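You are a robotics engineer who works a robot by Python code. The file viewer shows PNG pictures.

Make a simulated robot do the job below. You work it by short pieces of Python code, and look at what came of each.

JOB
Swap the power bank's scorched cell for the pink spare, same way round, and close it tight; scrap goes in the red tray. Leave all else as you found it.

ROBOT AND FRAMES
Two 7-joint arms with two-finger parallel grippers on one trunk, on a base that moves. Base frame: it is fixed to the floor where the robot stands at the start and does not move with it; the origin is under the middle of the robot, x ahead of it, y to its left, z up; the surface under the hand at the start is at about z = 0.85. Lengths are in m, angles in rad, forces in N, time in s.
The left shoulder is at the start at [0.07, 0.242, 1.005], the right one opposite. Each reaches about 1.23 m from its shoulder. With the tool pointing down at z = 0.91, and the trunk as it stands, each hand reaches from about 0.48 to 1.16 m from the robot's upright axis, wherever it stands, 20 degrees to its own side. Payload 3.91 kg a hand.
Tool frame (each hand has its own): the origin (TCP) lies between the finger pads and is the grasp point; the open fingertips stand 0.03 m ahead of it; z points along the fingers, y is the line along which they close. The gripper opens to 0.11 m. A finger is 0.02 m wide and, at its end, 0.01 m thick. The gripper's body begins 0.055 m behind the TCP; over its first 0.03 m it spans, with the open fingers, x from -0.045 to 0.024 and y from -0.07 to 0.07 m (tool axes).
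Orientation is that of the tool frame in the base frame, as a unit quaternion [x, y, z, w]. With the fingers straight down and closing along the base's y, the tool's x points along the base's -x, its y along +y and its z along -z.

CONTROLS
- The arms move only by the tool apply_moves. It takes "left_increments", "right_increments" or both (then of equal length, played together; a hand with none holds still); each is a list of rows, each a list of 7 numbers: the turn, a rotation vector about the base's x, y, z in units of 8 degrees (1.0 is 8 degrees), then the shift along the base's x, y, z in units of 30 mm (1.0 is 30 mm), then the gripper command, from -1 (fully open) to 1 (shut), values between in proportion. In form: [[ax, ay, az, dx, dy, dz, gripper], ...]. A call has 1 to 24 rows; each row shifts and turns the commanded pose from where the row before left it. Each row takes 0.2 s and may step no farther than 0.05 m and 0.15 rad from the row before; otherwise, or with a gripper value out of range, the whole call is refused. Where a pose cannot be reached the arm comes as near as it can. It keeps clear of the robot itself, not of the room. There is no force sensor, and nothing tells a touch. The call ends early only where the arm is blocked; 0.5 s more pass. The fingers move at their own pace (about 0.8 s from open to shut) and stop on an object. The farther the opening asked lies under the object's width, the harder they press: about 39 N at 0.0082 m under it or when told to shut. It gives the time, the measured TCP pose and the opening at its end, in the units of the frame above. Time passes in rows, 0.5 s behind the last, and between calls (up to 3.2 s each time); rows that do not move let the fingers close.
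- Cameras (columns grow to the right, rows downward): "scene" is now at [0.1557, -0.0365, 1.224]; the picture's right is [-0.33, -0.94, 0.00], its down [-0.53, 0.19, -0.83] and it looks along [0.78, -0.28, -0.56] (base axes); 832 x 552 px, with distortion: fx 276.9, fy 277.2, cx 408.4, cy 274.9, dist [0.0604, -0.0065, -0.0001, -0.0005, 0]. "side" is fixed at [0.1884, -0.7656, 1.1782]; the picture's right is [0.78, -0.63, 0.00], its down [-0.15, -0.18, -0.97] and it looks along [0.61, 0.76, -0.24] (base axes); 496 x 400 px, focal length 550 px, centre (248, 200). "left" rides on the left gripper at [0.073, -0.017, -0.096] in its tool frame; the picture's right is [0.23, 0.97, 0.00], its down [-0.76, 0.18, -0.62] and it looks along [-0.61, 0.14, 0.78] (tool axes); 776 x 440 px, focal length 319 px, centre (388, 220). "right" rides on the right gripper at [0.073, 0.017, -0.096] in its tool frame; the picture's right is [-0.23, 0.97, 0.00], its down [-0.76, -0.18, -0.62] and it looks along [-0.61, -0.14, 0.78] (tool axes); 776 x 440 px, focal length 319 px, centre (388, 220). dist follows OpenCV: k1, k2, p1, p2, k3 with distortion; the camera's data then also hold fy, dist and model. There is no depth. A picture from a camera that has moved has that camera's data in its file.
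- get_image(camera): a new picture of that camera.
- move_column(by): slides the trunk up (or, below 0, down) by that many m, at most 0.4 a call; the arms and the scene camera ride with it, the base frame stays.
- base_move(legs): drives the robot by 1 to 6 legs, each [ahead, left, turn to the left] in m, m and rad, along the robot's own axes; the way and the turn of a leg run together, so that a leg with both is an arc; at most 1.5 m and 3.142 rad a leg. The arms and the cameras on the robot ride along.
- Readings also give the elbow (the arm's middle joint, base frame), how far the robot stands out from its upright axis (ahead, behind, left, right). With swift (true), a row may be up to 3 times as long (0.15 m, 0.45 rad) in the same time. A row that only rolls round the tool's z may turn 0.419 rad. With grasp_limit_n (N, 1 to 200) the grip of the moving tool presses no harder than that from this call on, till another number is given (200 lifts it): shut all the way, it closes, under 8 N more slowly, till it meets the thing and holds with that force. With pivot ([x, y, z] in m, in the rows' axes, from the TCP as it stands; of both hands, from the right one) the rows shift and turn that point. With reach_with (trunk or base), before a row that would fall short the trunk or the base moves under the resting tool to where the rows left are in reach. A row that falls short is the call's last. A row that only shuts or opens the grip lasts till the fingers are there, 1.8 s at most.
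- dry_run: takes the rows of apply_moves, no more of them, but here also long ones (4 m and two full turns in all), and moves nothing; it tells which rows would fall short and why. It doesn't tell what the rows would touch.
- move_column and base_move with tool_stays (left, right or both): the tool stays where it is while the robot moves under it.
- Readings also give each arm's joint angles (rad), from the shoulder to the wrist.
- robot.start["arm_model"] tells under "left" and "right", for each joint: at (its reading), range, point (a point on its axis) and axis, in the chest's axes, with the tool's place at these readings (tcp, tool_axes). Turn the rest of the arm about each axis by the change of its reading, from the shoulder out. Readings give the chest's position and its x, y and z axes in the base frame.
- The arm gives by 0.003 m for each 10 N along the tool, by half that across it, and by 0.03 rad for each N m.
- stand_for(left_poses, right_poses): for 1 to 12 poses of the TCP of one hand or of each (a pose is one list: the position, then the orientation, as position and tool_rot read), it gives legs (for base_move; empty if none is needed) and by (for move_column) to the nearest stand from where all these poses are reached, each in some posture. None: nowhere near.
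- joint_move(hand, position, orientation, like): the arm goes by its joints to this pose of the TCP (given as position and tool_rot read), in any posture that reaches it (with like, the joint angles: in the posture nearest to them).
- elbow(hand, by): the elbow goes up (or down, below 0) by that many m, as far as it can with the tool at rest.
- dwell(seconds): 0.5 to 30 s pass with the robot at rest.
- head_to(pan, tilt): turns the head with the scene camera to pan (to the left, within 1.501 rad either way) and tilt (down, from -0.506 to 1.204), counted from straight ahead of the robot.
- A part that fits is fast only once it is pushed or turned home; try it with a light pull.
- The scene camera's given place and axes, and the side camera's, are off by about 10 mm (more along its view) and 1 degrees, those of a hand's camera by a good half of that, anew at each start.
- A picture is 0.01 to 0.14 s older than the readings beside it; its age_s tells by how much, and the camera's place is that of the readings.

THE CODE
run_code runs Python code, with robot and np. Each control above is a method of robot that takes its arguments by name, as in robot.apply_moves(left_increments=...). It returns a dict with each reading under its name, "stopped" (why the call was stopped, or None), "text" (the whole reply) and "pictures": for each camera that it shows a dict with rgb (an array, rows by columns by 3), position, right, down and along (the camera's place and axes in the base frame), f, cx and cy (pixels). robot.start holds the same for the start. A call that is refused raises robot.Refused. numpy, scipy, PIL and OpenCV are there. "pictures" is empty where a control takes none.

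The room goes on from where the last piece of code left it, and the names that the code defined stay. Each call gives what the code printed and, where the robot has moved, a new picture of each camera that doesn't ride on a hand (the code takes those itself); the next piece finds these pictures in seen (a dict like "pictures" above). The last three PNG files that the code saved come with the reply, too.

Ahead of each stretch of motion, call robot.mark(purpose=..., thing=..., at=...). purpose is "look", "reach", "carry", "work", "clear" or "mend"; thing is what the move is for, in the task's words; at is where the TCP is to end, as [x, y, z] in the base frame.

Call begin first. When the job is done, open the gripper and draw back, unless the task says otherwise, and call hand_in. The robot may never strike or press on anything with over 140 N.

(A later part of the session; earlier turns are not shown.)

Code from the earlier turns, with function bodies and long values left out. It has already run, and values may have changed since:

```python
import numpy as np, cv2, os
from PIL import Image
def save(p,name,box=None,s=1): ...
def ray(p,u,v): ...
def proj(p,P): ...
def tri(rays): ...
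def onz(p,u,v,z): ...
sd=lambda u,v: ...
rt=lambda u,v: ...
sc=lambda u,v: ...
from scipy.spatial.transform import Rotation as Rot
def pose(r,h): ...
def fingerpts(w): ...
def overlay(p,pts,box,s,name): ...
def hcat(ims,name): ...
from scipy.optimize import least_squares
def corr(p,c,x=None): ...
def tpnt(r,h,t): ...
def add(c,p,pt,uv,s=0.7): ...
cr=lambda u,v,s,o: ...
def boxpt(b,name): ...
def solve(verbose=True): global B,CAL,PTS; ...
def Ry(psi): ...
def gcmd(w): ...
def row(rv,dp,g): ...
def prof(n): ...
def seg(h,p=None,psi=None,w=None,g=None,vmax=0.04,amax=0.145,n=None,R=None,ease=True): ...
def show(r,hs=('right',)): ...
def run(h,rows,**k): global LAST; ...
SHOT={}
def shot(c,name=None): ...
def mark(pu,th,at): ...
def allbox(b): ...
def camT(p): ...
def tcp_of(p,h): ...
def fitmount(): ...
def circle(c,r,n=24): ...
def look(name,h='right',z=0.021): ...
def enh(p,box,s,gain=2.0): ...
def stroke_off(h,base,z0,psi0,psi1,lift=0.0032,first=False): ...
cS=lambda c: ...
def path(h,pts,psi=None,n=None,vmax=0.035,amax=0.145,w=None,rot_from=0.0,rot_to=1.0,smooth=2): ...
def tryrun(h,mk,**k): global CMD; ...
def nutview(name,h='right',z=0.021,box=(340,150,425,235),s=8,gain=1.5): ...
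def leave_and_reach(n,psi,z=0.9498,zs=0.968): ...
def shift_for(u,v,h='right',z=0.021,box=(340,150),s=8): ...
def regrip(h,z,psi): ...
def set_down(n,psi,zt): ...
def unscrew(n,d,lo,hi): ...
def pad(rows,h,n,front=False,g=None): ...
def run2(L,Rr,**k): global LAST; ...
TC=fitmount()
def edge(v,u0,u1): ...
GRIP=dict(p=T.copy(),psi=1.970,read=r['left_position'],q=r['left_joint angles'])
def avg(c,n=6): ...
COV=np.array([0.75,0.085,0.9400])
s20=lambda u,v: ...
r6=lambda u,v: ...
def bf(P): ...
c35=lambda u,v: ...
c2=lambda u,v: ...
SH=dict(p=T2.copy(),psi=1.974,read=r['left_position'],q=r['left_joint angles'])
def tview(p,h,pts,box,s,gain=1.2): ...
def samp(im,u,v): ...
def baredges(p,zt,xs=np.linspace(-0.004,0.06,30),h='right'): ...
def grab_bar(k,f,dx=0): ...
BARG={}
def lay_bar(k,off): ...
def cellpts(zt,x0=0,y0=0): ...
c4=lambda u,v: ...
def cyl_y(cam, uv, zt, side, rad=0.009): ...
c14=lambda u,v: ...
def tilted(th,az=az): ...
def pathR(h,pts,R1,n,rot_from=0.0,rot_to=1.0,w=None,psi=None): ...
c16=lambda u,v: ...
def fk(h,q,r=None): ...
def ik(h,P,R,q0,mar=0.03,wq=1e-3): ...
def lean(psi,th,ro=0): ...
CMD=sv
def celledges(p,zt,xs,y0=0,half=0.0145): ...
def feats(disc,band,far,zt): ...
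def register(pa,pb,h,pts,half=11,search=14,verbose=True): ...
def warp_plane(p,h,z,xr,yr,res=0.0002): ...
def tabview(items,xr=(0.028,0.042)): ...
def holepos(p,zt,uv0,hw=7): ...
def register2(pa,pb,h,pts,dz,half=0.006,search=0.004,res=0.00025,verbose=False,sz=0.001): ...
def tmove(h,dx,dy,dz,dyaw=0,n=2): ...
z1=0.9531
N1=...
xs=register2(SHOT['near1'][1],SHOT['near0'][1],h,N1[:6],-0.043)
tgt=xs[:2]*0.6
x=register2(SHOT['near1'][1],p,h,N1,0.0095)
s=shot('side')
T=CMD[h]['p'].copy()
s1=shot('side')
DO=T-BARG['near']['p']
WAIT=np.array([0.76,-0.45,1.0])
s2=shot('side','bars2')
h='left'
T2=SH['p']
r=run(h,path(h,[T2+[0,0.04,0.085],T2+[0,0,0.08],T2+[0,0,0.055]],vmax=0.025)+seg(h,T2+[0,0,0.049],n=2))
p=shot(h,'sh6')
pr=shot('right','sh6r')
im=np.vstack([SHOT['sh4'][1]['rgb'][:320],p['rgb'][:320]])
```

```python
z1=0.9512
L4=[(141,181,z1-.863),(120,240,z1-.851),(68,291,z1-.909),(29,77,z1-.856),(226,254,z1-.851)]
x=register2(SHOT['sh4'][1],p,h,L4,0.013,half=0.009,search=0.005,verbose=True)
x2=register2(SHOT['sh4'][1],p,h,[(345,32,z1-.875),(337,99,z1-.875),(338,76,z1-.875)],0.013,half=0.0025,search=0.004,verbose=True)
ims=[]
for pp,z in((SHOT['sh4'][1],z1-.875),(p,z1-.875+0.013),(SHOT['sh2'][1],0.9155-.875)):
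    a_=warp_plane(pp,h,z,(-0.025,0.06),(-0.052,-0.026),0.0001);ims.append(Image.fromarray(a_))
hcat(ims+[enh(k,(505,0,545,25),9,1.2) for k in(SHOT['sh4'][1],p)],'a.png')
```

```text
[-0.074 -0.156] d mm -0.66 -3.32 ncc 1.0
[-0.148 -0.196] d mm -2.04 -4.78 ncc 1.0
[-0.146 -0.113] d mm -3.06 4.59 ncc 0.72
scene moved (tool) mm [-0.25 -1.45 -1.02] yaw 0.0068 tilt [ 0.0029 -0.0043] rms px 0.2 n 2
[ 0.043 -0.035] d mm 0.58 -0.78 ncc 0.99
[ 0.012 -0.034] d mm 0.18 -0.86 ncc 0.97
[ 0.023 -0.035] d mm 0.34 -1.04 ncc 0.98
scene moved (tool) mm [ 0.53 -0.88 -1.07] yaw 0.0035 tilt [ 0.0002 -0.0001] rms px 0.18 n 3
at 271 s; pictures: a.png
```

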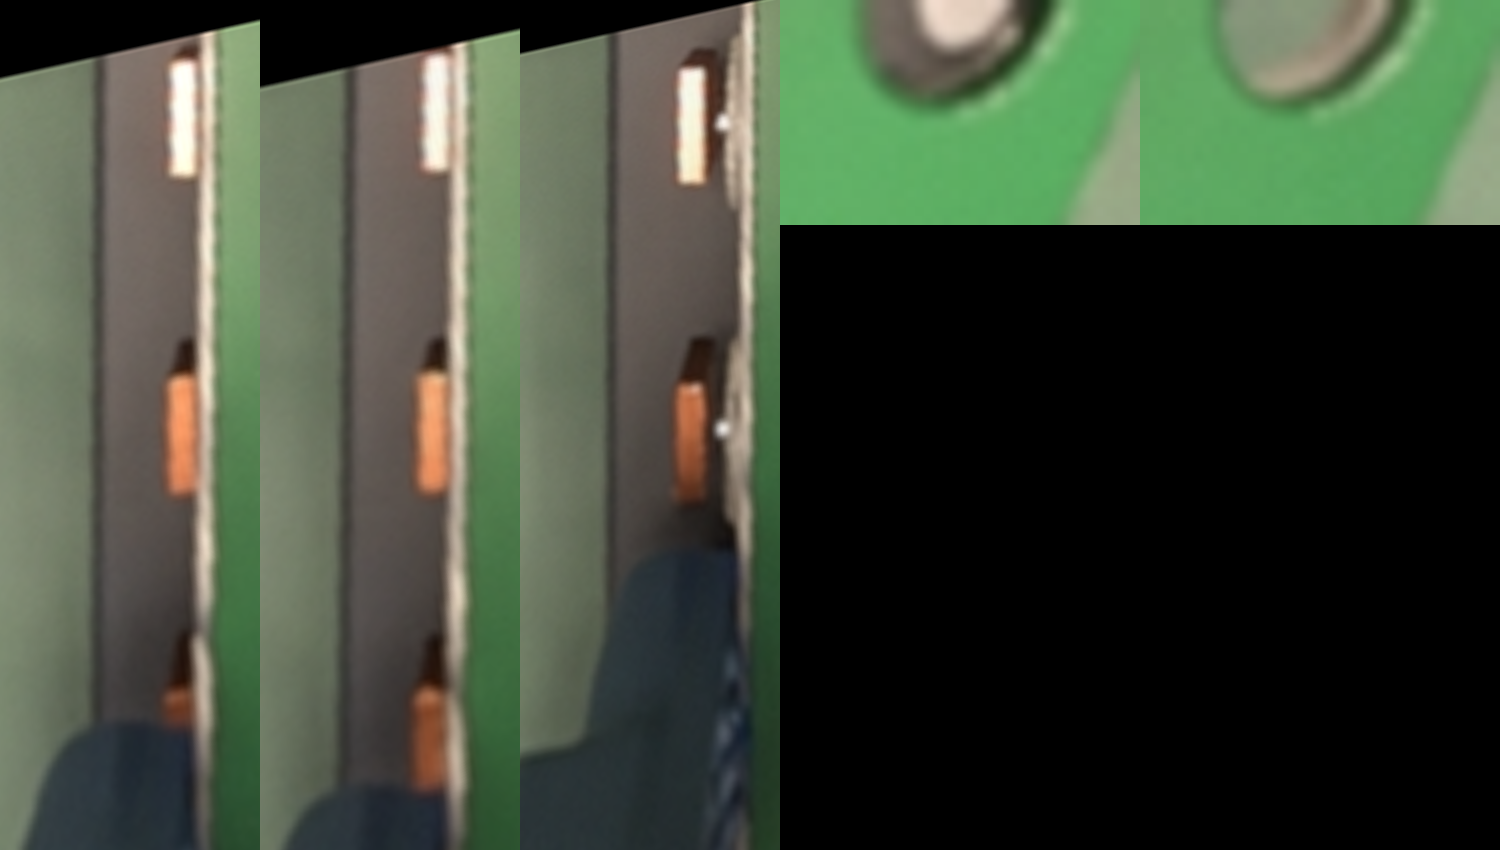

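```python
def register3(pa,pb,h,pts,dz,verbose=False,sz=0.0012,st=0.006):
    """pts (u,v,zt,half_px)"""
    P=[];U=[];f_=lambda a_:cv2.GaussianBlur(np.log(a_.astype(np.float32)+20),(0,0),1.0)
    for u,v,z,hp in pts:
        q=onz(TC[h],u,v,z);mpp=np.linalg.norm(q-TC[h]['position'])/319;res=mpp/2
        half=res*2*hp;search=res*24
        t=f_(warp_plane(pa,h,z,(q[0]-half+1e-9,q[0]+half),(q[1]-half,q[1]+half-1e-9),res))
        im=f_(warp_plane(pb,h,z+dz,(q[0]-half-search+1e-9,q[0]+half+search),(q[1]-half-search,q[1]+half+search-1e-9),res))
        m=cv2.matchTemplate(im,t,cv2.TM_CCOEFF_NORMED);j,i=np.unravel_index(m.argmax(),m.shape)
        if 0<i<m.shape[1]-1 and 0<j<m.shape[0]-1:
            di=0.5*(m[j,i-1]-m[j,i+1])/(m[j,i-1]-2*m[j,i]+m[j,i+1]);dj=0.5*(m[j-1,i]-m[j+1,i])/(m[j-1,i]-2*m[j,i]+m[j+1,i])
            dx,dy=search-(j+dj)*res,(i+di)*res-search
            if verbose:print(np.round(q[:2],3),'d mm',round(dx*1000,2),round(dy*1000,2),'ncc',round(float(m.max()),2))
            if m.max()>0.8:P.append(q);U.append(proj(TC[h],q+[dx,dy,dz]))
    P=np.array(P);U=np.array(U)
    def res_(x): return np.r_[np.concatenate([(proj(TC[h],Rot.from_rotvec([x[4],x[5],x[3]]).apply(q+[0,0,dz-.025])+[0,0,.025]+x[:3])-w_)/0.3 for q,w_ in zip(P,U)]),x[2]/sz,x[4]/st,x[5]/st]
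    s=least_squares(res_,np.zeros(6),loss='soft_l1',x_scale=1e-3)
    sg=np.sqrt(np.diag(np.linalg.inv(s.jac.T@s.jac)))
    print('scene moved (tool) mm',np.round(s.x[:3]*1000,2),'yaw',round(s.x[3],4),'tilt',s.x[4:],'rms px',round(float(np.std(s.fun[:-3])*0.3),2),'n',len(P),'sig',np.round(sg*1000,2));return s.x
L5=[(141,181,z1-.863,10),(120,240,z1-.851,7),(68,291,z1-.909,7),(226,254,z1-.851,4),(345,32,z1-.875,4),(337,99,z1-.875,4),(338,76,z1-.875,4),(620,150,z1,14),(712,150,z1,14),(668,178,z1,14)]
x=register3(SHOT['sh4'][1],p,h,L5,0.013,verbose=True)
qr=corr(pr,'right');qw=corr(SHOT['wait2'][1],'right')
c5_=lambda u,v:cr(u,v,5,(0,60))
for zt_ in(0.9405,0.9415):
  for nm,uv,tip,ft in(('FR',c5_(44,489),(107/3,436/3),c5_(447,293)),('NR',c5_(416,790),(308/3,612/3),c5_(722,556))):
    print(nm,bf(onz(qr,*uv,zt_)),'foot',bf(onz(qr,*ft,0.886)),'tip',bf(onz(qw,*tip,0.929)))
```

```text
[-0.074 -0.156] d mm -0.73 -3.36 ncc 1.0
[-0.148 -0.196] d mm -2.09 -4.86 ncc 1.0
[-0.14  -0.191] d mm -3.68 -5.88 ncc 0.99
[-0.146 -0.113] d mm -2.35 -3.17 ncc 0.99
[ 0.043 -0.035] d mm 0.55 -0.79 ncc 1.0
[ 0.012 -0.034] d mm 0.2 -0.99 ncc 0.98
[ 0.023 -0.035] d mm 0.34 -0.99 ncc 0.98
[-0.248  0.913] d mm -7.52 -8.68 ncc 0.95
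[-0.176  1.239] d mm -10.62 -10.84 ncc 0.94
[-0.311  1.171] d mm -10.08 -10.29 ncc 0.96
scene moved (tool) mm [ 0.98 -0.56 -1.79] yaw 0.0054 tilt [ 0.0053 -0.0056] rms px 0.15 n 10 sig [0.13 0.1  0.22 0.65 0.44 1.1 ]
FR [ 0.0223 -0.0694  0.9405] foot [ 0.0214 -0.0707  0.886 ] tip [ 0.0204 -0.0764  0.929 ]
NR [-0.0202 -0.0686  0.9405] foot [-0.0214 -0.0724  0.886 ] tip [-0.0214 -0.0759  0.929 ]
FR [ 0.0223 -0.0709  0.9415] foot [ 0.0214 -0.0707  0.886 ] tip [ 0.0204 -0.0764  0.929 ]
NR [-0.0199 -0.07    0.9415] foot [-0.0214 -0.0724  0.886 ] tip [-0.0214 -0.0759  0.929 ]
at 271 s; pictures: none, as the robot has not moved
```

```python
r=run(h,tmove(h,0.0009,-0.0003,-0.0035,0.005))
p=shot(h,'sh7');x=register3(SHOT['sh4'][1],p,h,L5,0.008)
pr=shot('right');hcat([enh(pr,(0,100,160,240),6,1.2),enh(p,(505,0,545,25),9,1.2)],'a.png')
```

```text
t 271.6 stopped None
left [ 0.6996 -0.2004  0.9601] err mm [-1.5968  1.0032  1.1   ] rot err [-0.0031  0.0031  0.0105] w 0.0573 q [1.859, -0.065, -1.599, 1.482, -1.283, 1.541, 0.176]
scene moved (tool) mm [ 0.25 -0.09 -0.31] yaw 0.0056 tilt [ 0.0054 -0.0054] rms px 0.18 n 10 sig [0.13 0.1  0.22 0.65 0.45 1.05]
at 272 s; pictures: scene, side, a.png
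```

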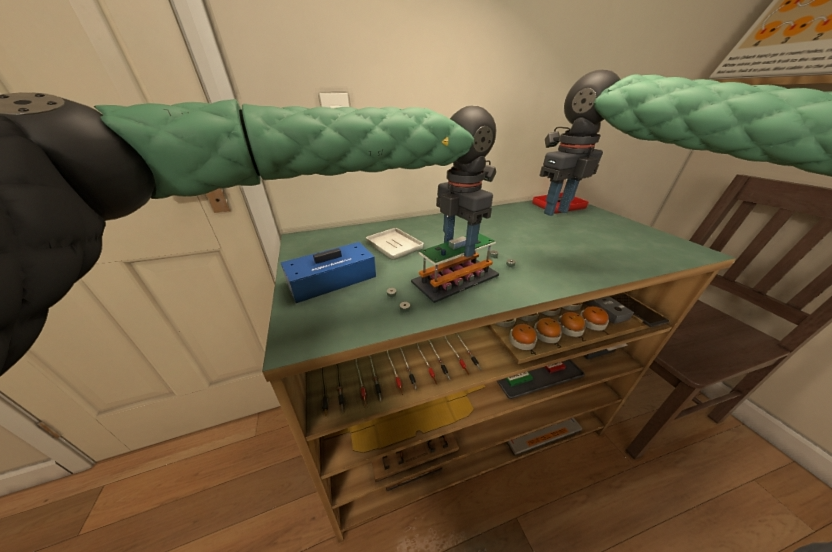

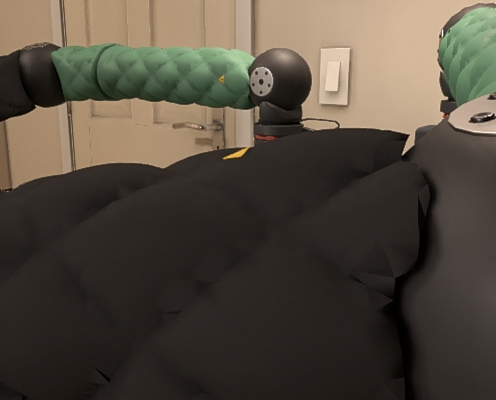

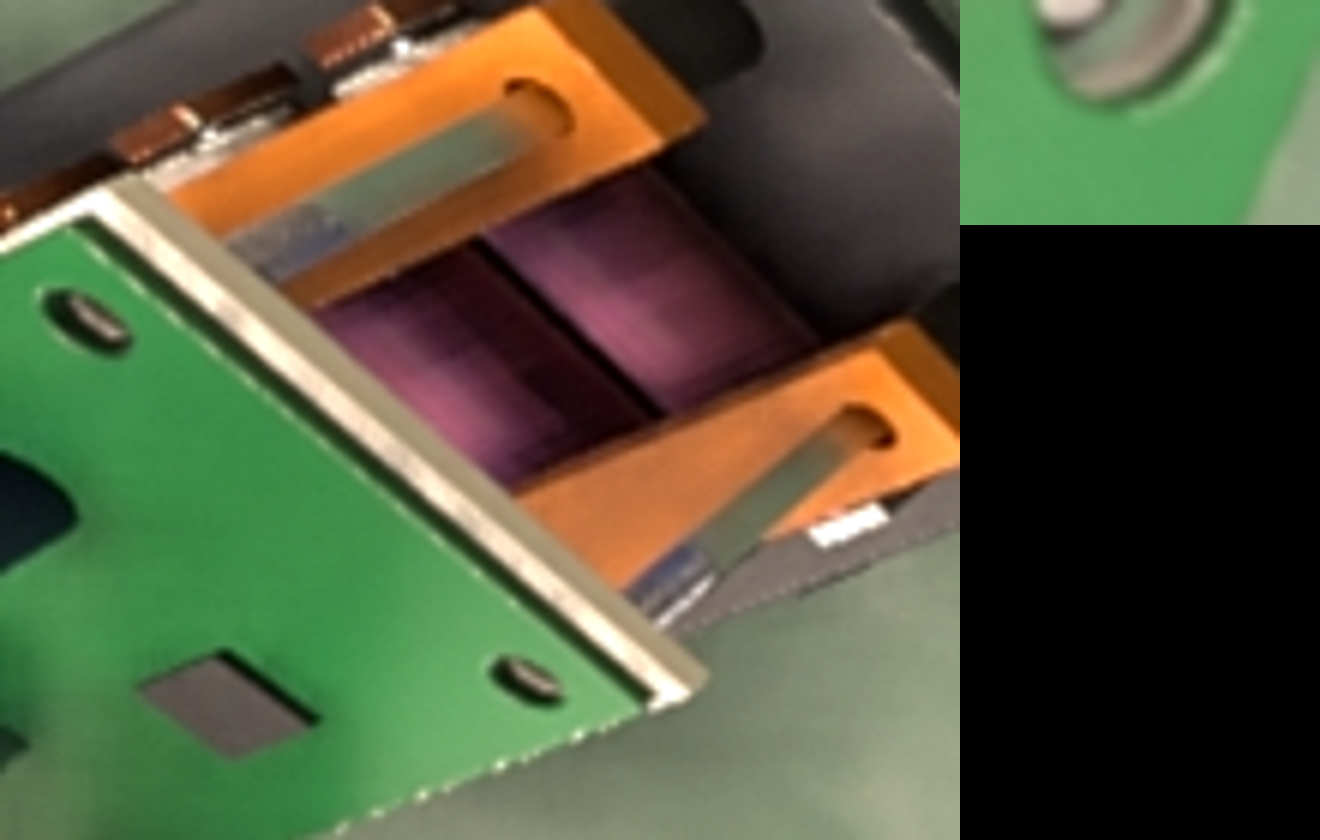

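```python
r=run(h,tmove(h,0.0001,0,-0.006,0.004,n=3))
pa=shot(h);x=register3(SHOT['sh4'][1],pa,h,L5,0.002)
if r['left_position'][2]-CMD[h]['p'][2]<0.003 and abs(x[2])<0.0018:
    r=run(h,tmove(h,0,0,-0.007,0,n=3))
p=shot(h,'sh8');pr=shot('right');pc=shot('scene')
hcat([enh(pr,(0,100,160,240),4,1.2),enh(p,(300,0,560,300),2,1.2),enh(pc,(405,225,505,305),5,1.3)],'a.png')
```

```text
t 272.5 stopped None
left [ 0.6999 -0.1993  0.9544] err mm [-1.3355  2.1954  1.4   ] rot err [-0.0014  0.002   0.0045] w 0.0573 q [1.854, -0.066, -1.604, 1.485, -1.288, 1.538, 0.171]
scene moved (tool) mm [ 0.22 -0.51  0.06] yaw -0.0039 tilt [ 0.0062 -0.0047] rms px 0.14 n 10 sig [0.12 0.1  0.2  0.59 0.46 1.04]
t 273.4 stopped None
left [ 0.6984 -0.1986  0.9474] err mm [-2.8355  2.8954  1.4   ] rot err [-0.0014  0.002   0.0072] w 0.0573 q [1.847, -0.063, -1.609, 1.491, -1.293, 1.531, 0.173]
at 273 s; pictures: scene, side, a.png
```

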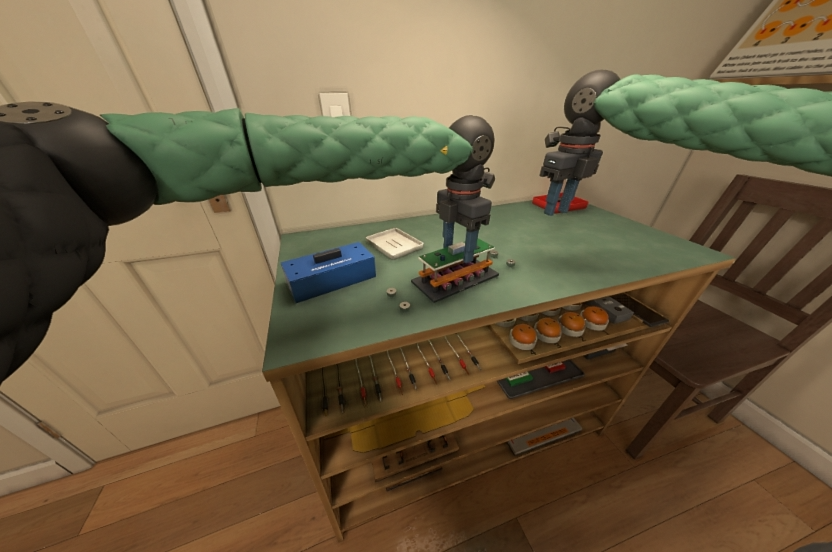

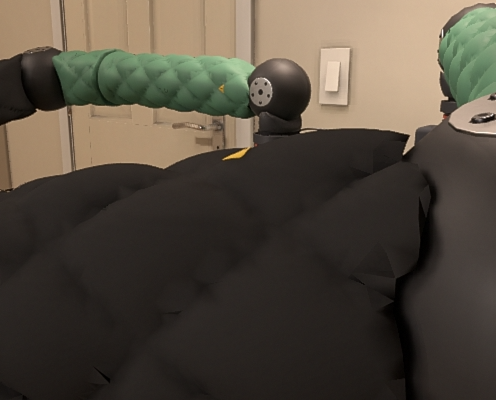

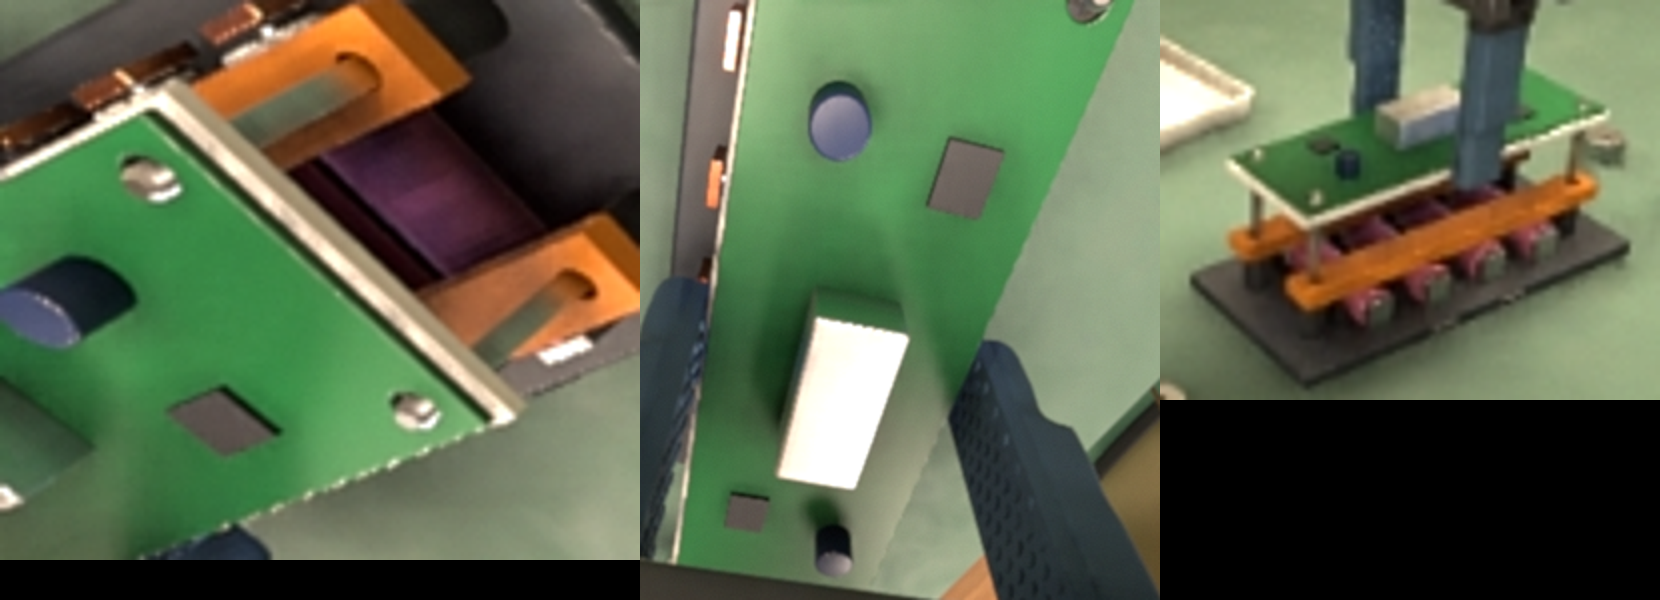

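```python
T=CMD[h]['p'].copy();T[2]=0.9135
r=run(h,seg(h,T,n=6))
assert r['left_position'][2]<0.9185
DL=T-SH['p'];DL[2]=0;dpl=CMD[h]['psi']-SH['psi'];print(DL,dpl)
mark('clear','let go of the sheet and board',T+[0,0,0.05])
r=run(h,seg(h,T+[0,0,0.0005],w=0.072,n=2)+seg(h,n=1))
p=shot(h,'sh9');pr=shot('right')
Q=COV+DL;psi=1.970+dpl*0.8
mark('reach','handle of the cover',Q)
r=run(h,seg(h,T+[0,0,0.03],n=2)+path(h,[[T[0],T[1],1.0],[Q[0],Q[1],1.0],Q+[0,0,0.012]],psi=psi,w=0.034,vmax=0.04)+seg(h,Q,n=2))
pb=shot(h,'cv1');pr2=shot('right');pc=shot('scene')
hcat([enh(pr2,(0,60,220,260),3.5,1.2),enh(pc,(405,225,505,305),7,1.3)],'a.png')
hcat([enh(q,(200,0,600,300),1.8,1.2) for q in(SHOT['l6'][1],pb)],'b.png')
```

```text
t 274.9 stopped None
left [ 0.6981 -0.1995  0.9164] err mm [-3.1355  1.9954  2.9   ] rot err [-0.0031  0.0031  0.0072] w 0.0573 q [1.831, -0.065, -1.644, 1.503, -1.309, 1.494, 0.18]
[ 0.0007 -0.0008  0.    ] -0.008999999999999897
t 275.8 stopped None
left [ 0.6976 -0.1991  0.9145] err mm [-3.6355  2.3954  0.5   ] rot err [-0.0003  0.0037  0.0072] w 0.0722 q [1.827, -0.066, -1.646, 1.504, -1.311, 1.492, 0.18]
t 279.0 stopped None
left [0.7475 0.0865 0.9408] err mm [-3.1678  2.3023  0.8   ] rot err [-0.0037  0.0059  0.0067] w 0.0363 q [1.826, 0.384, -1.644, 1.686, -1.333, 1.56, -0.079]
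at 279 s; pictures: scene, side, a.png, b.png
```

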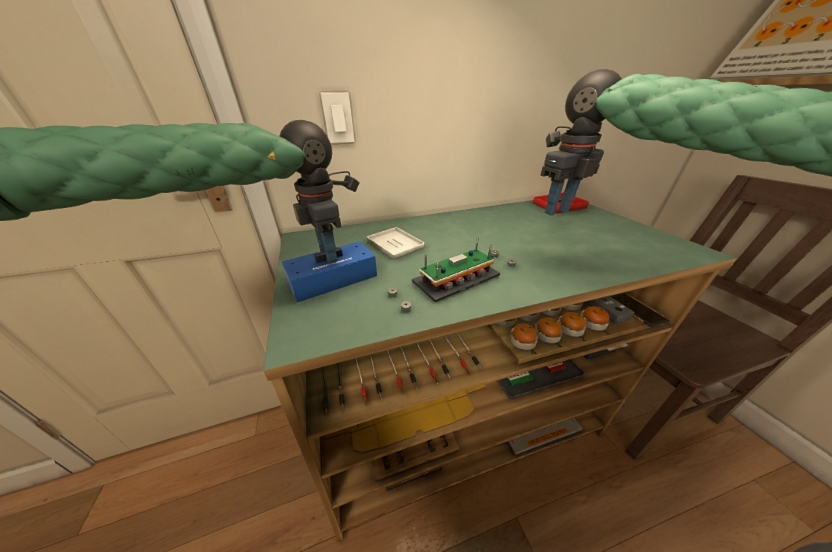

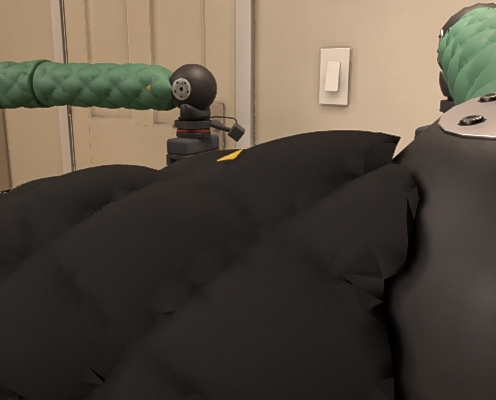

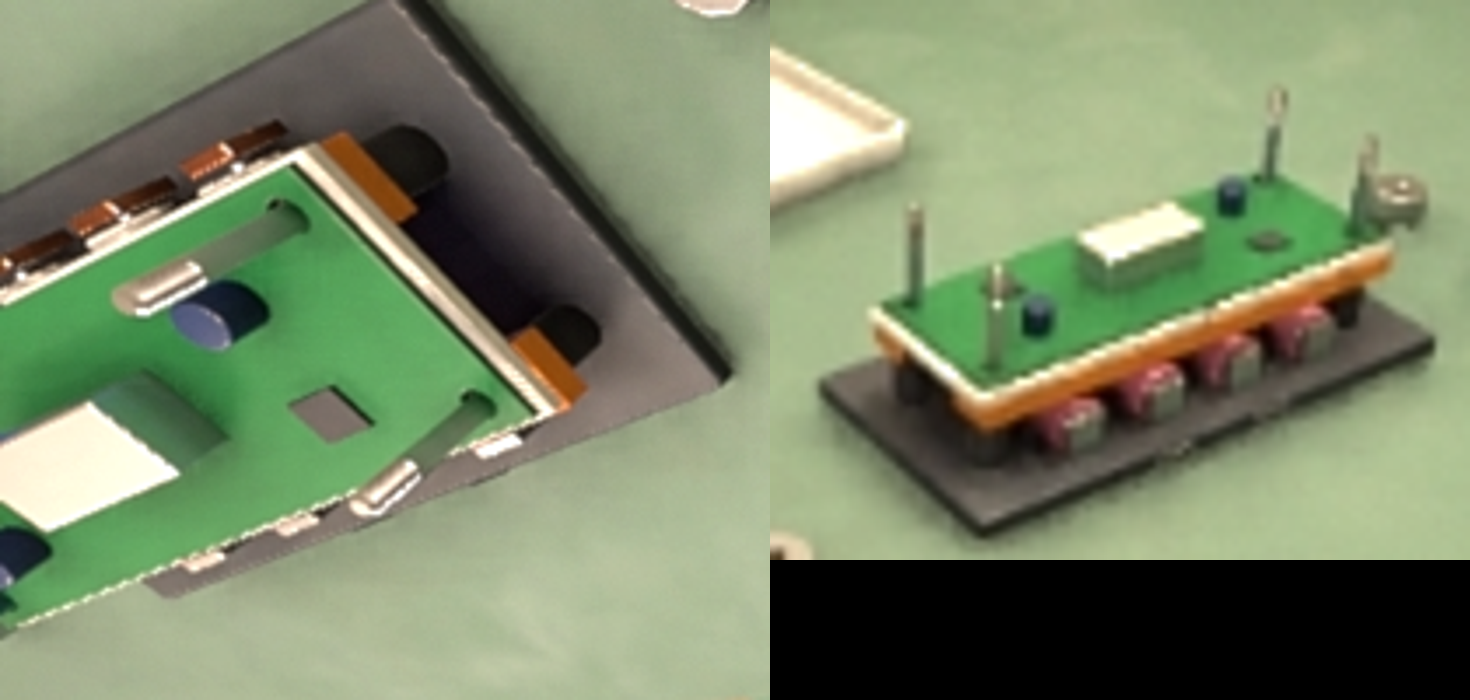

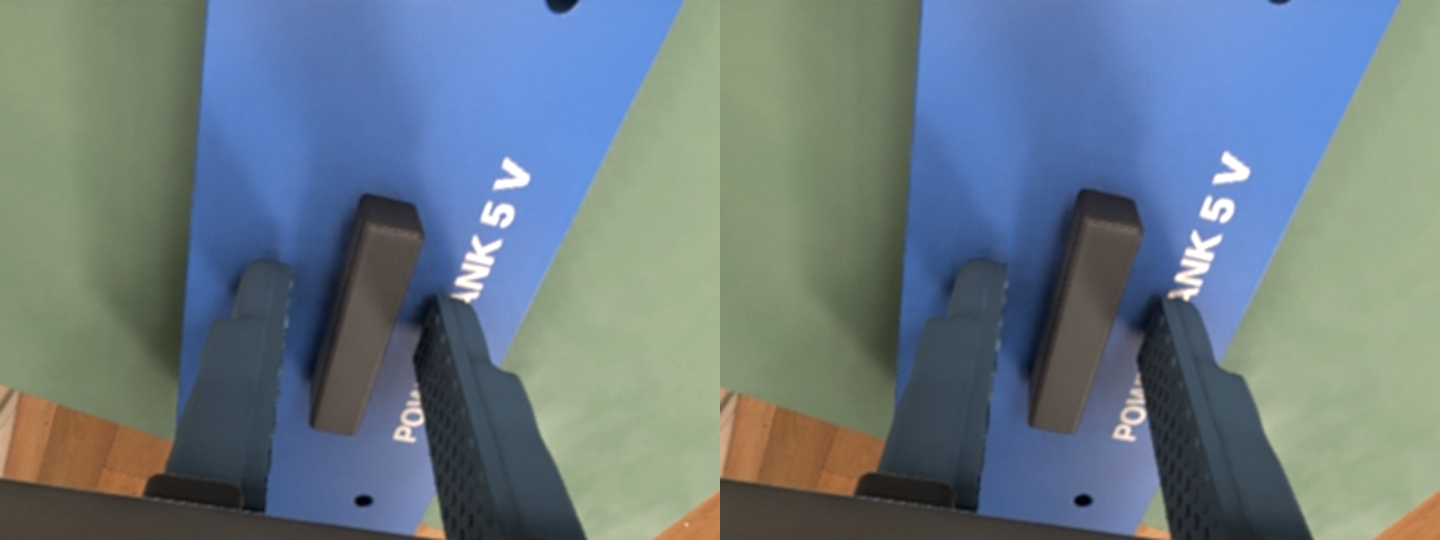

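```python
Gn=GRIP['p']+DL
mark('carry','cover, back onto the power bank',Gn)
r=run(h,seg(h,g=1.0,n=1),grasp_limit_n=200)
c=CMD[h]['p'].copy()
r=run(h,seg(h,c+[0,0,0.01],n=1)+path(h,[[c[0],c[1],1.05],[Gn[0],Gn[1]+0.03,1.05],[Gn[0],Gn[1],1.045],[Gn[0],Gn[1],1.03]],vmax=0.035))
pa=shot(h,'cv2');pr=shot('right');pc=shot('scene')
CV=[(482,97,0.033,8),(470,135,0.033,8),(415,112,0.033,8),(416,127,0.013,7)]
xi=register3(SHOT['l4'][1],pa,h,CV,0,verbose=True,st=0.003)
hcat([enh(pr,(0,60,220,260),3,1.2),enh(pc,(405,185,505,305),5,1.3)],'a.png')
im=np.vstack([SHOT['l4'][1]['rgb'][:320],pa['rgb'][:320]]);enh({'rgb':im},(0,0,776,640),1.5,1.15).save('b.png')
```

```text
t 279.6 stopped None
left [0.7472 0.0873 0.9406] err mm [-3.4678  3.1023  0.6   ] rot err [-0.0037  0.0059  0.0067] w 0.0132 q [1.824, 0.382, -1.644, 1.682, -1.333, 1.56, -0.08]
t 282.8 stopped None
left [ 0.7001 -0.1992  1.0293] err mm [-2.0596  1.913  -0.7   ] rot err [-0.0037  0.0059  0.0067] w 0.0132 q [1.934, -0.07, -1.557, 1.431, -1.211, 1.599, 0.138]
[0.04  0.025] d mm 1.42 -0.57 ncc 0.99
[0.024 0.026] d mm 1.63 -0.68 ncc 0.99
[0.028 0.   ] d mm 1.65 -0.34 ncc 1.0
[ 0.03  -0.001] d mm 1.69 -1.0 ncc 1.0
scene moved (tool) mm [ 1.47 -0.6   0.62] yaw 0.0045 tilt [-0.0024 -0.0003] rms px 0.44 n 4 sig [0.28 0.36 0.89 5.43 4.18 2.87]
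at 283 s; pictures: scene, side, a.png, b.png
```

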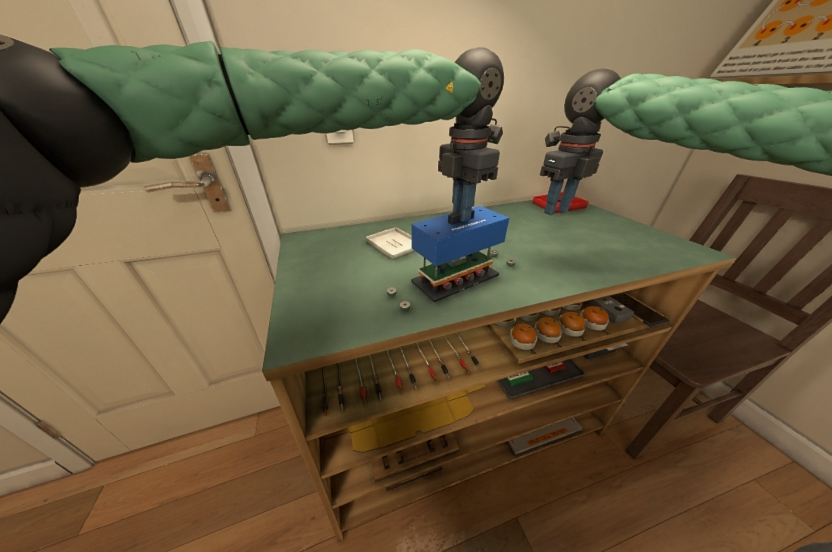

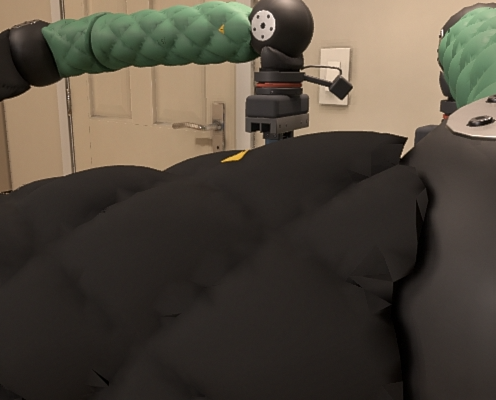

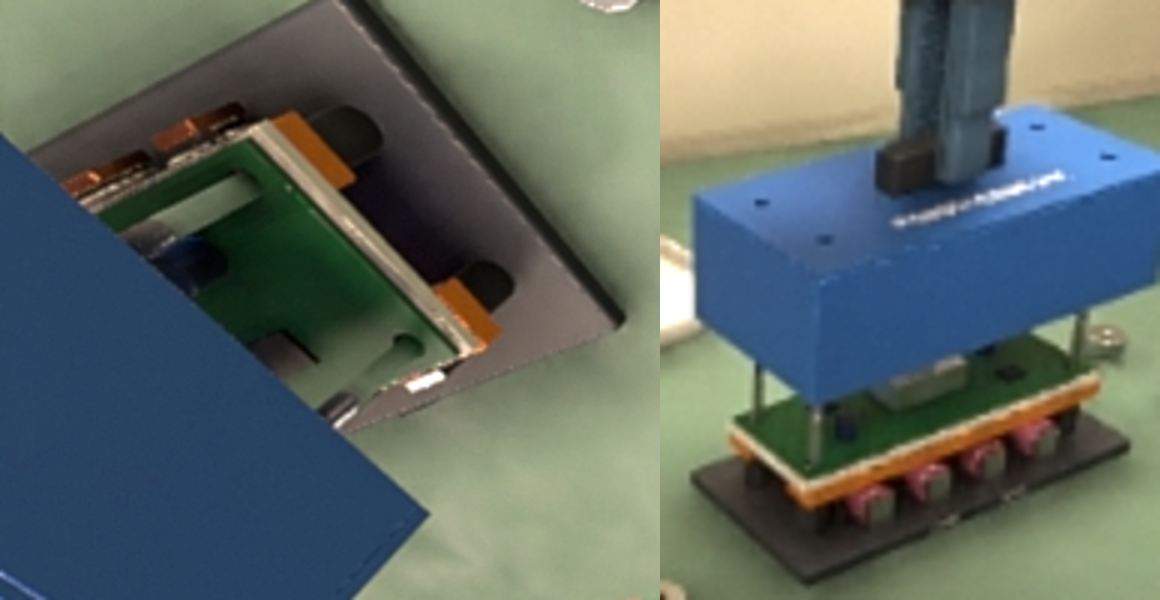

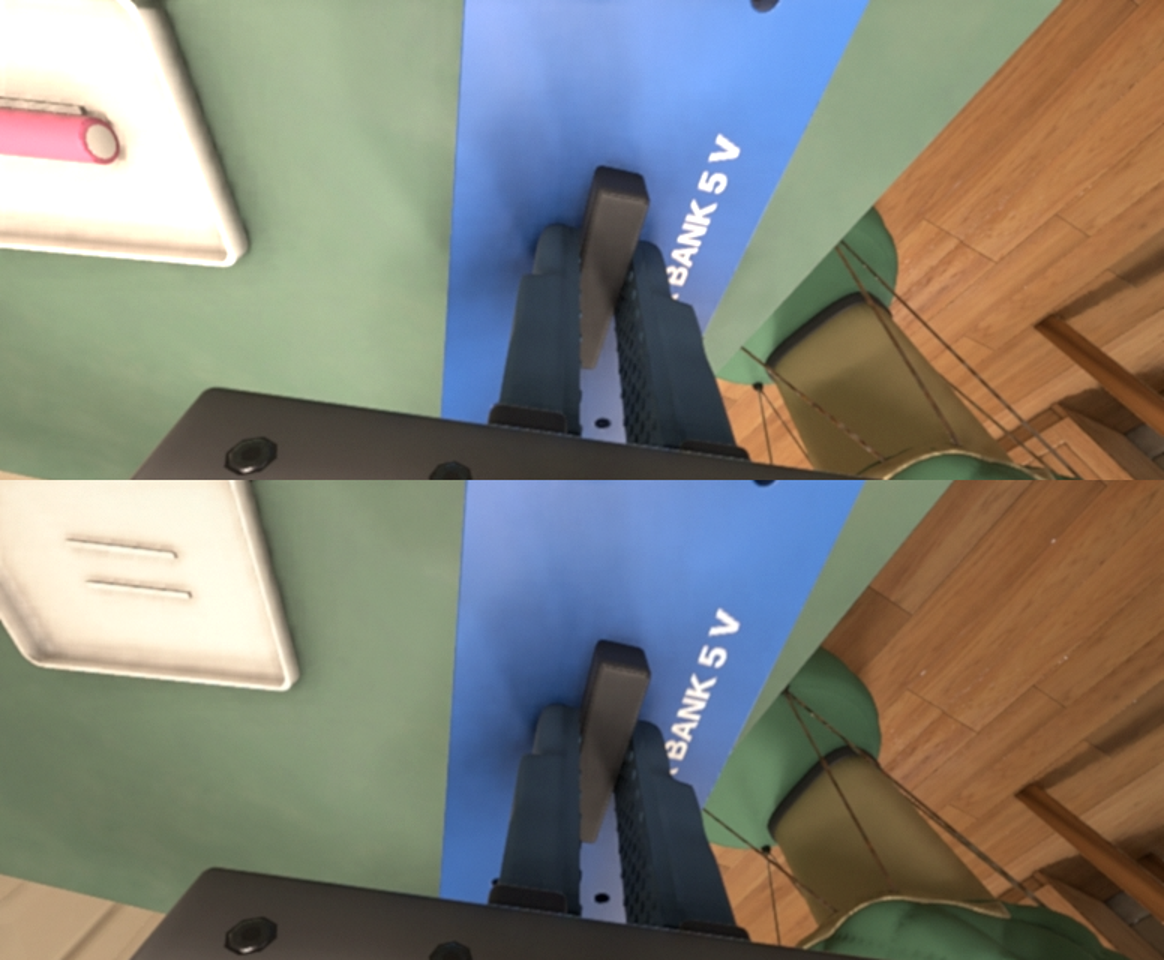

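```python
from scipy.ndimage import map_coordinates
def projN(c,Q):
    Q=Q-c['position'];zz=Q@c['along'];return c['cx']+c['f']*(Q@c['right'])/zz,c['cy']+c['f']*(Q@c['down'])/zz
def onzN(c,u,v,z):
    d=np.outer((u-c['cx'])/c['f'],c['right'])+np.outer((v-c['cy'])/c['f'],c['down'])+c['along']
    return c['position']+d*((z-c['position'][2])/d[:,2])[:,None]
def direct(pa,pb,h,patches,x0=np.zeros(6),st=0.01,piv=0.033,dz=0):
    """patches (u0,v0,u1,v1,zt): photometric alignment with own gain/offset per patch"""
    c=TC[h];out=np.array(x0,float)
    for sg in(2.5,1.0):
        A=cv2.GaussianBlur(pa['rgb'].astype(np.float32),(0,0),sg);Bm=cv2.GaussianBlur(pb['rgb'].astype(np.float32),(0,0),sg)
        D=[]
        for u0,v0,u1,v1,z in patches:
            V,U=np.mgrid[v0:v1,u0:u1];a_=A[V,U].reshape(-1,3);a_=a_-a_.mean(0)
            D.append((onzN(c,U.ravel()+.5,V.ravel()+.5,z),a_/np.sqrt((a_**2).sum())))
        def res(x):
            r_=[];Rm=Rot.from_rotvec([x[4],x[5],x[3]])
            for Q,a_ in D:
                u,v=projN(c,Rm.apply(Q+[0,0,dz-piv])+[0,0,piv]+x[:3])
                b_=np.stack([map_coordinates(Bm[:,:,k],[v-.5,u-.5],order=1,mode='nearest') for k in range(3)],-1);b_=b_-b_.mean(0)
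                r_.append((b_/np.sqrt((b_**2).sum())-a_).ravel()/0.03)
            return np.r_[np.concatenate(r_),x[4]/st,x[5]/st]
        s=least_squares(res,out,x_scale=[1e-3]*3+[1e-2]*3,diff_step=None,jac='3-point');out=s.x
    sg=np.sqrt(np.diag(np.linalg.inv(s.jac.T@s.jac)))
    k=0;rs=[]
    for Q,a_ in D:rs.append(round(float(np.linalg.norm(s.fun[k:k+a_.size])*0.03),2));k+=a_.size
    print('moved (tool) mm',np.round(out[:3]*1000,2),'yaw',round(out[3],4),'tilt',out[4:],'sig',np.round(sg*1000,2),'res',rs);return out
CP=[(468,85,498,115,.033),(455,130,480,165,.033),(394,276,408,289,.033),(300,10,318,40,.033),(289,200,307,230,.033),(555,12,580,30,.033),(488,150,510,175,.033),(498,5,522,14,.033)]
xi=direct(SHOT['l4'][1],pa,h,CP,x0=[.001,0,0,0,0,0])
xi0=direct(SHOT['l4'][1],SHOT['l3'][1],h,CP[:2]+CP[3:7])
```

```text
moved (tool) mm [ 1.13 -0.14  1.55] yaw 0.0053 tilt [ 0.0113 -0.0009] sig [0.03 0.04 0.09 0.5  3.92 0.8 ] res [0.05, 0.05, 0.08, 0.09, 0.08, 0.08, 0.43, 0.19]
moved (tool) mm [ 0.    0.   -0.16] yaw -0.001 tilt [0.0055 0.0012] sig [0.04 0.05 0.12 0.9  4.87 2.55] res [0.04, 0.04, 0.14, 0.22, 0.07, 0.09]
at 283 s; pictures: none, as the robot has not moved
```

```python
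r=run(h,tmove(h,-0.0011,0.0001,0.9725-CMD[h]['p'][2],-0.004,n=5))
p=shot(h,'cv3');z1=0.971
L6=[(155,168,z1-.863,10),(100,8,z1-.863,6),(146,110,z1-.863,8),(60,173,z1-.863,8),(620,150,z1,14),(712,150,z1,14),(668,178,z1,14),(700,215,z1-0.05,8),(650,60,z1-.851,10)]
L6=[L6[i] for i in(0,1,4,5,6)]
x=register3(SHOT['l4'][1],p,h,L6,0.002,verbose=True)
xx=direct(SHOT['l4'][1],p,h,[(140,152,170,182,z1-.863),(92,2,120,20,z1-.863),(125,70,150,100,z1-.863),(20,160,50,178,z1-.863),(600,130,640,170,z1),(690,130,740,170,z1),(650,160,690,195,z1),(640,50,660,70,z1-.851),(490,180,510,200,z1-.851)],x0=x,dz=0.002)
hcat([enh(k,(490,0,535,22),12,1.3) for k in(SHOT['l4'][1],p)]+[enh(k,(385,270,418,295),10,1.3) for k in(p,)],'a.png')
```

```text
t 284.3 stopped None
left [ 0.6996 -0.1976  0.9871] err mm [-2.0469  2.5347 14.6   ] rot err [-0.0037 -0.0013  0.0027] w 0.0132 q [1.892, -0.065, -1.592, 1.463, -1.253, 1.555, 0.15]
[-0.254  0.931] d mm -2.09 -5.05 ncc 0.98
[-0.181  1.263] d mm -6.17 -6.45 ncc 0.89
[-0.318  1.194] d mm -3.76 -6.59 ncc 0.91
scene moved (tool) mm [7.   3.53 0.11] yaw 0.0106 tilt [ 0.0032 -0.0003] rms px 0.15 n 3 sig [8.08 5.53 1.2  4.36 2.71 5.69]
moved (tool) mm [ 7.59  3.57 11.59] yaw -0.0015 tilt [ 0.0011 -0.0168] sig [0.18 0.07 0.09 0.34 0.19 0.6 ] res [0.21, 0.56, 0.18, 0.17, 0.22, 0.41, 0.34, 0.27, 0.97]
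at 284 s; pictures: scene, side, a.png
```

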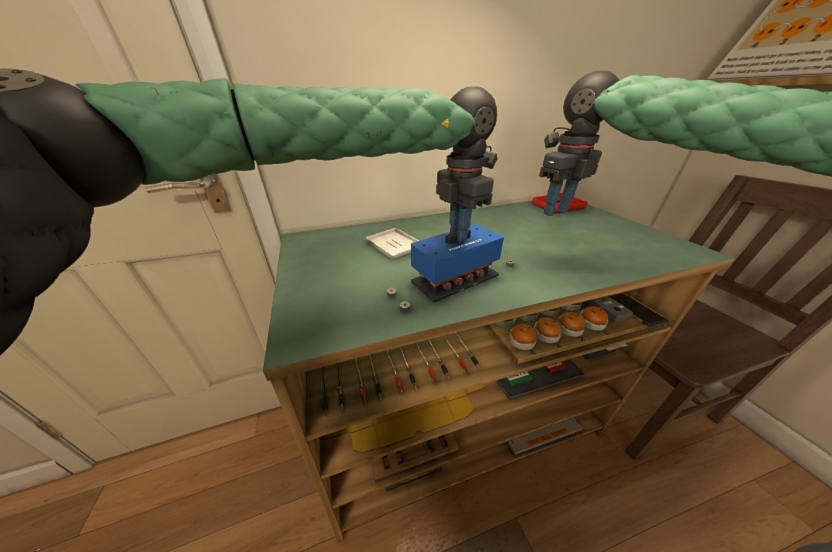

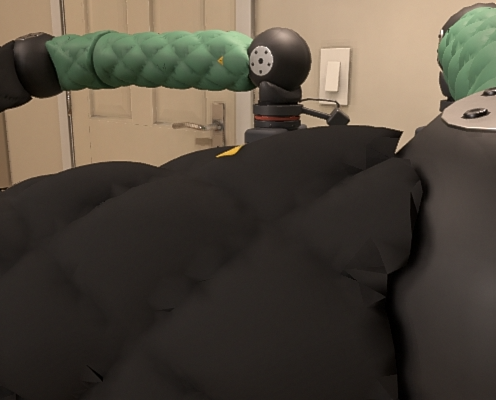

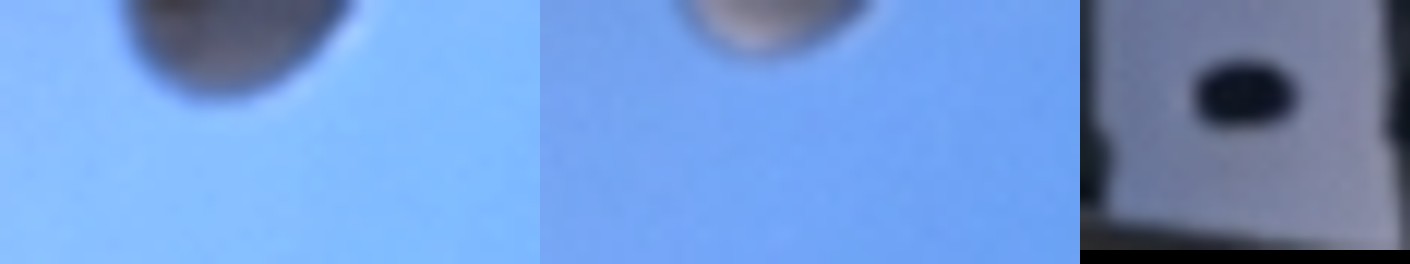

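```python
pp_=p
T=CMD[h]['p'].copy();T[2]=0.9915
mark('mend','cover that stopped on the studs',T)
r=run(h,seg(h,T,n=3))
p=shot(h,'cv4');pr=shot('right','cv4r')
print('in hand');xi=direct(SHOT['l4'][1],p,h,CP,x0=[.001,0,0,0,0,0])
BG=[(140,152,170,182,z1-.863),(125,70,150,100,z1-.863),(20,160,50,178,z1-.863),(600,130,640,170,z1),(690,130,740,170,z1),(650,160,690,195,z1)]
print('background');xx=direct(SHOT['l4'][1],p,h,BG,dz=0.02)
print('background when stopped');direct(SHOT['l4'][1],pp_,h,BG,dz=0.016)
print('l4 vs l3');direct(SHOT['l4'][1],SHOT['l3'][1],h,BG,dz=-0.02)
hcat([enh(pr,(0,40,230,260),3.5,1.3),enh(p,(490,0,535,22),12,1.3)],'a.png')
```

```text
t 285.3 stopped None
left [ 0.6977 -0.1985  0.9936] err mm [-3.9469  1.6347  2.1   ] rot err [-0.0048  0.0043  0.0027] w 0.0132 q [1.897, -0.063, -1.583, 1.464, -1.243, 1.564, 0.154]
in hand
moved (tool) mm [ 1.11 -0.03  1.26] yaw 0.0056 tilt [ 0.0107 -0.0037] sig [0.03 0.03 0.09 0.49 3.87 0.79] res [0.05, 0.06, 0.07, 0.06, 0.05, 0.13, 0.13, 0.39]
background
moved (tool) mm [-1.38 -3.86  5.41] yaw 0.0061 tilt [-0.0016  0.0041] sig [0.94 1.08 1.43 1.32 1.08 1.53] res [0.09, 0.09, 0.12, 0.21, 0.4, 0.3]
background when stopped
moved (tool) mm [0.35 0.72 0.01] yaw 0.0079 tilt [-0.0047  0.0019] sig [0.83 0.93 1.23 1.23 0.92 1.49] res [0.1, 0.06, 0.1, 0.17, 0.36, 0.32]
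l4 vs l3
moved (tool) mm [ 4.75  4.7  -5.72] yaw -0.0004 tilt [ 0.0058 -0.0041] sig [0.74 0.76 0.85 1.03 0.73 1.38] res [0.09, 0.07, 0.17, 0.87, 0.17, 0.18]
at 285 s; pictures: scene, side, a.png
```

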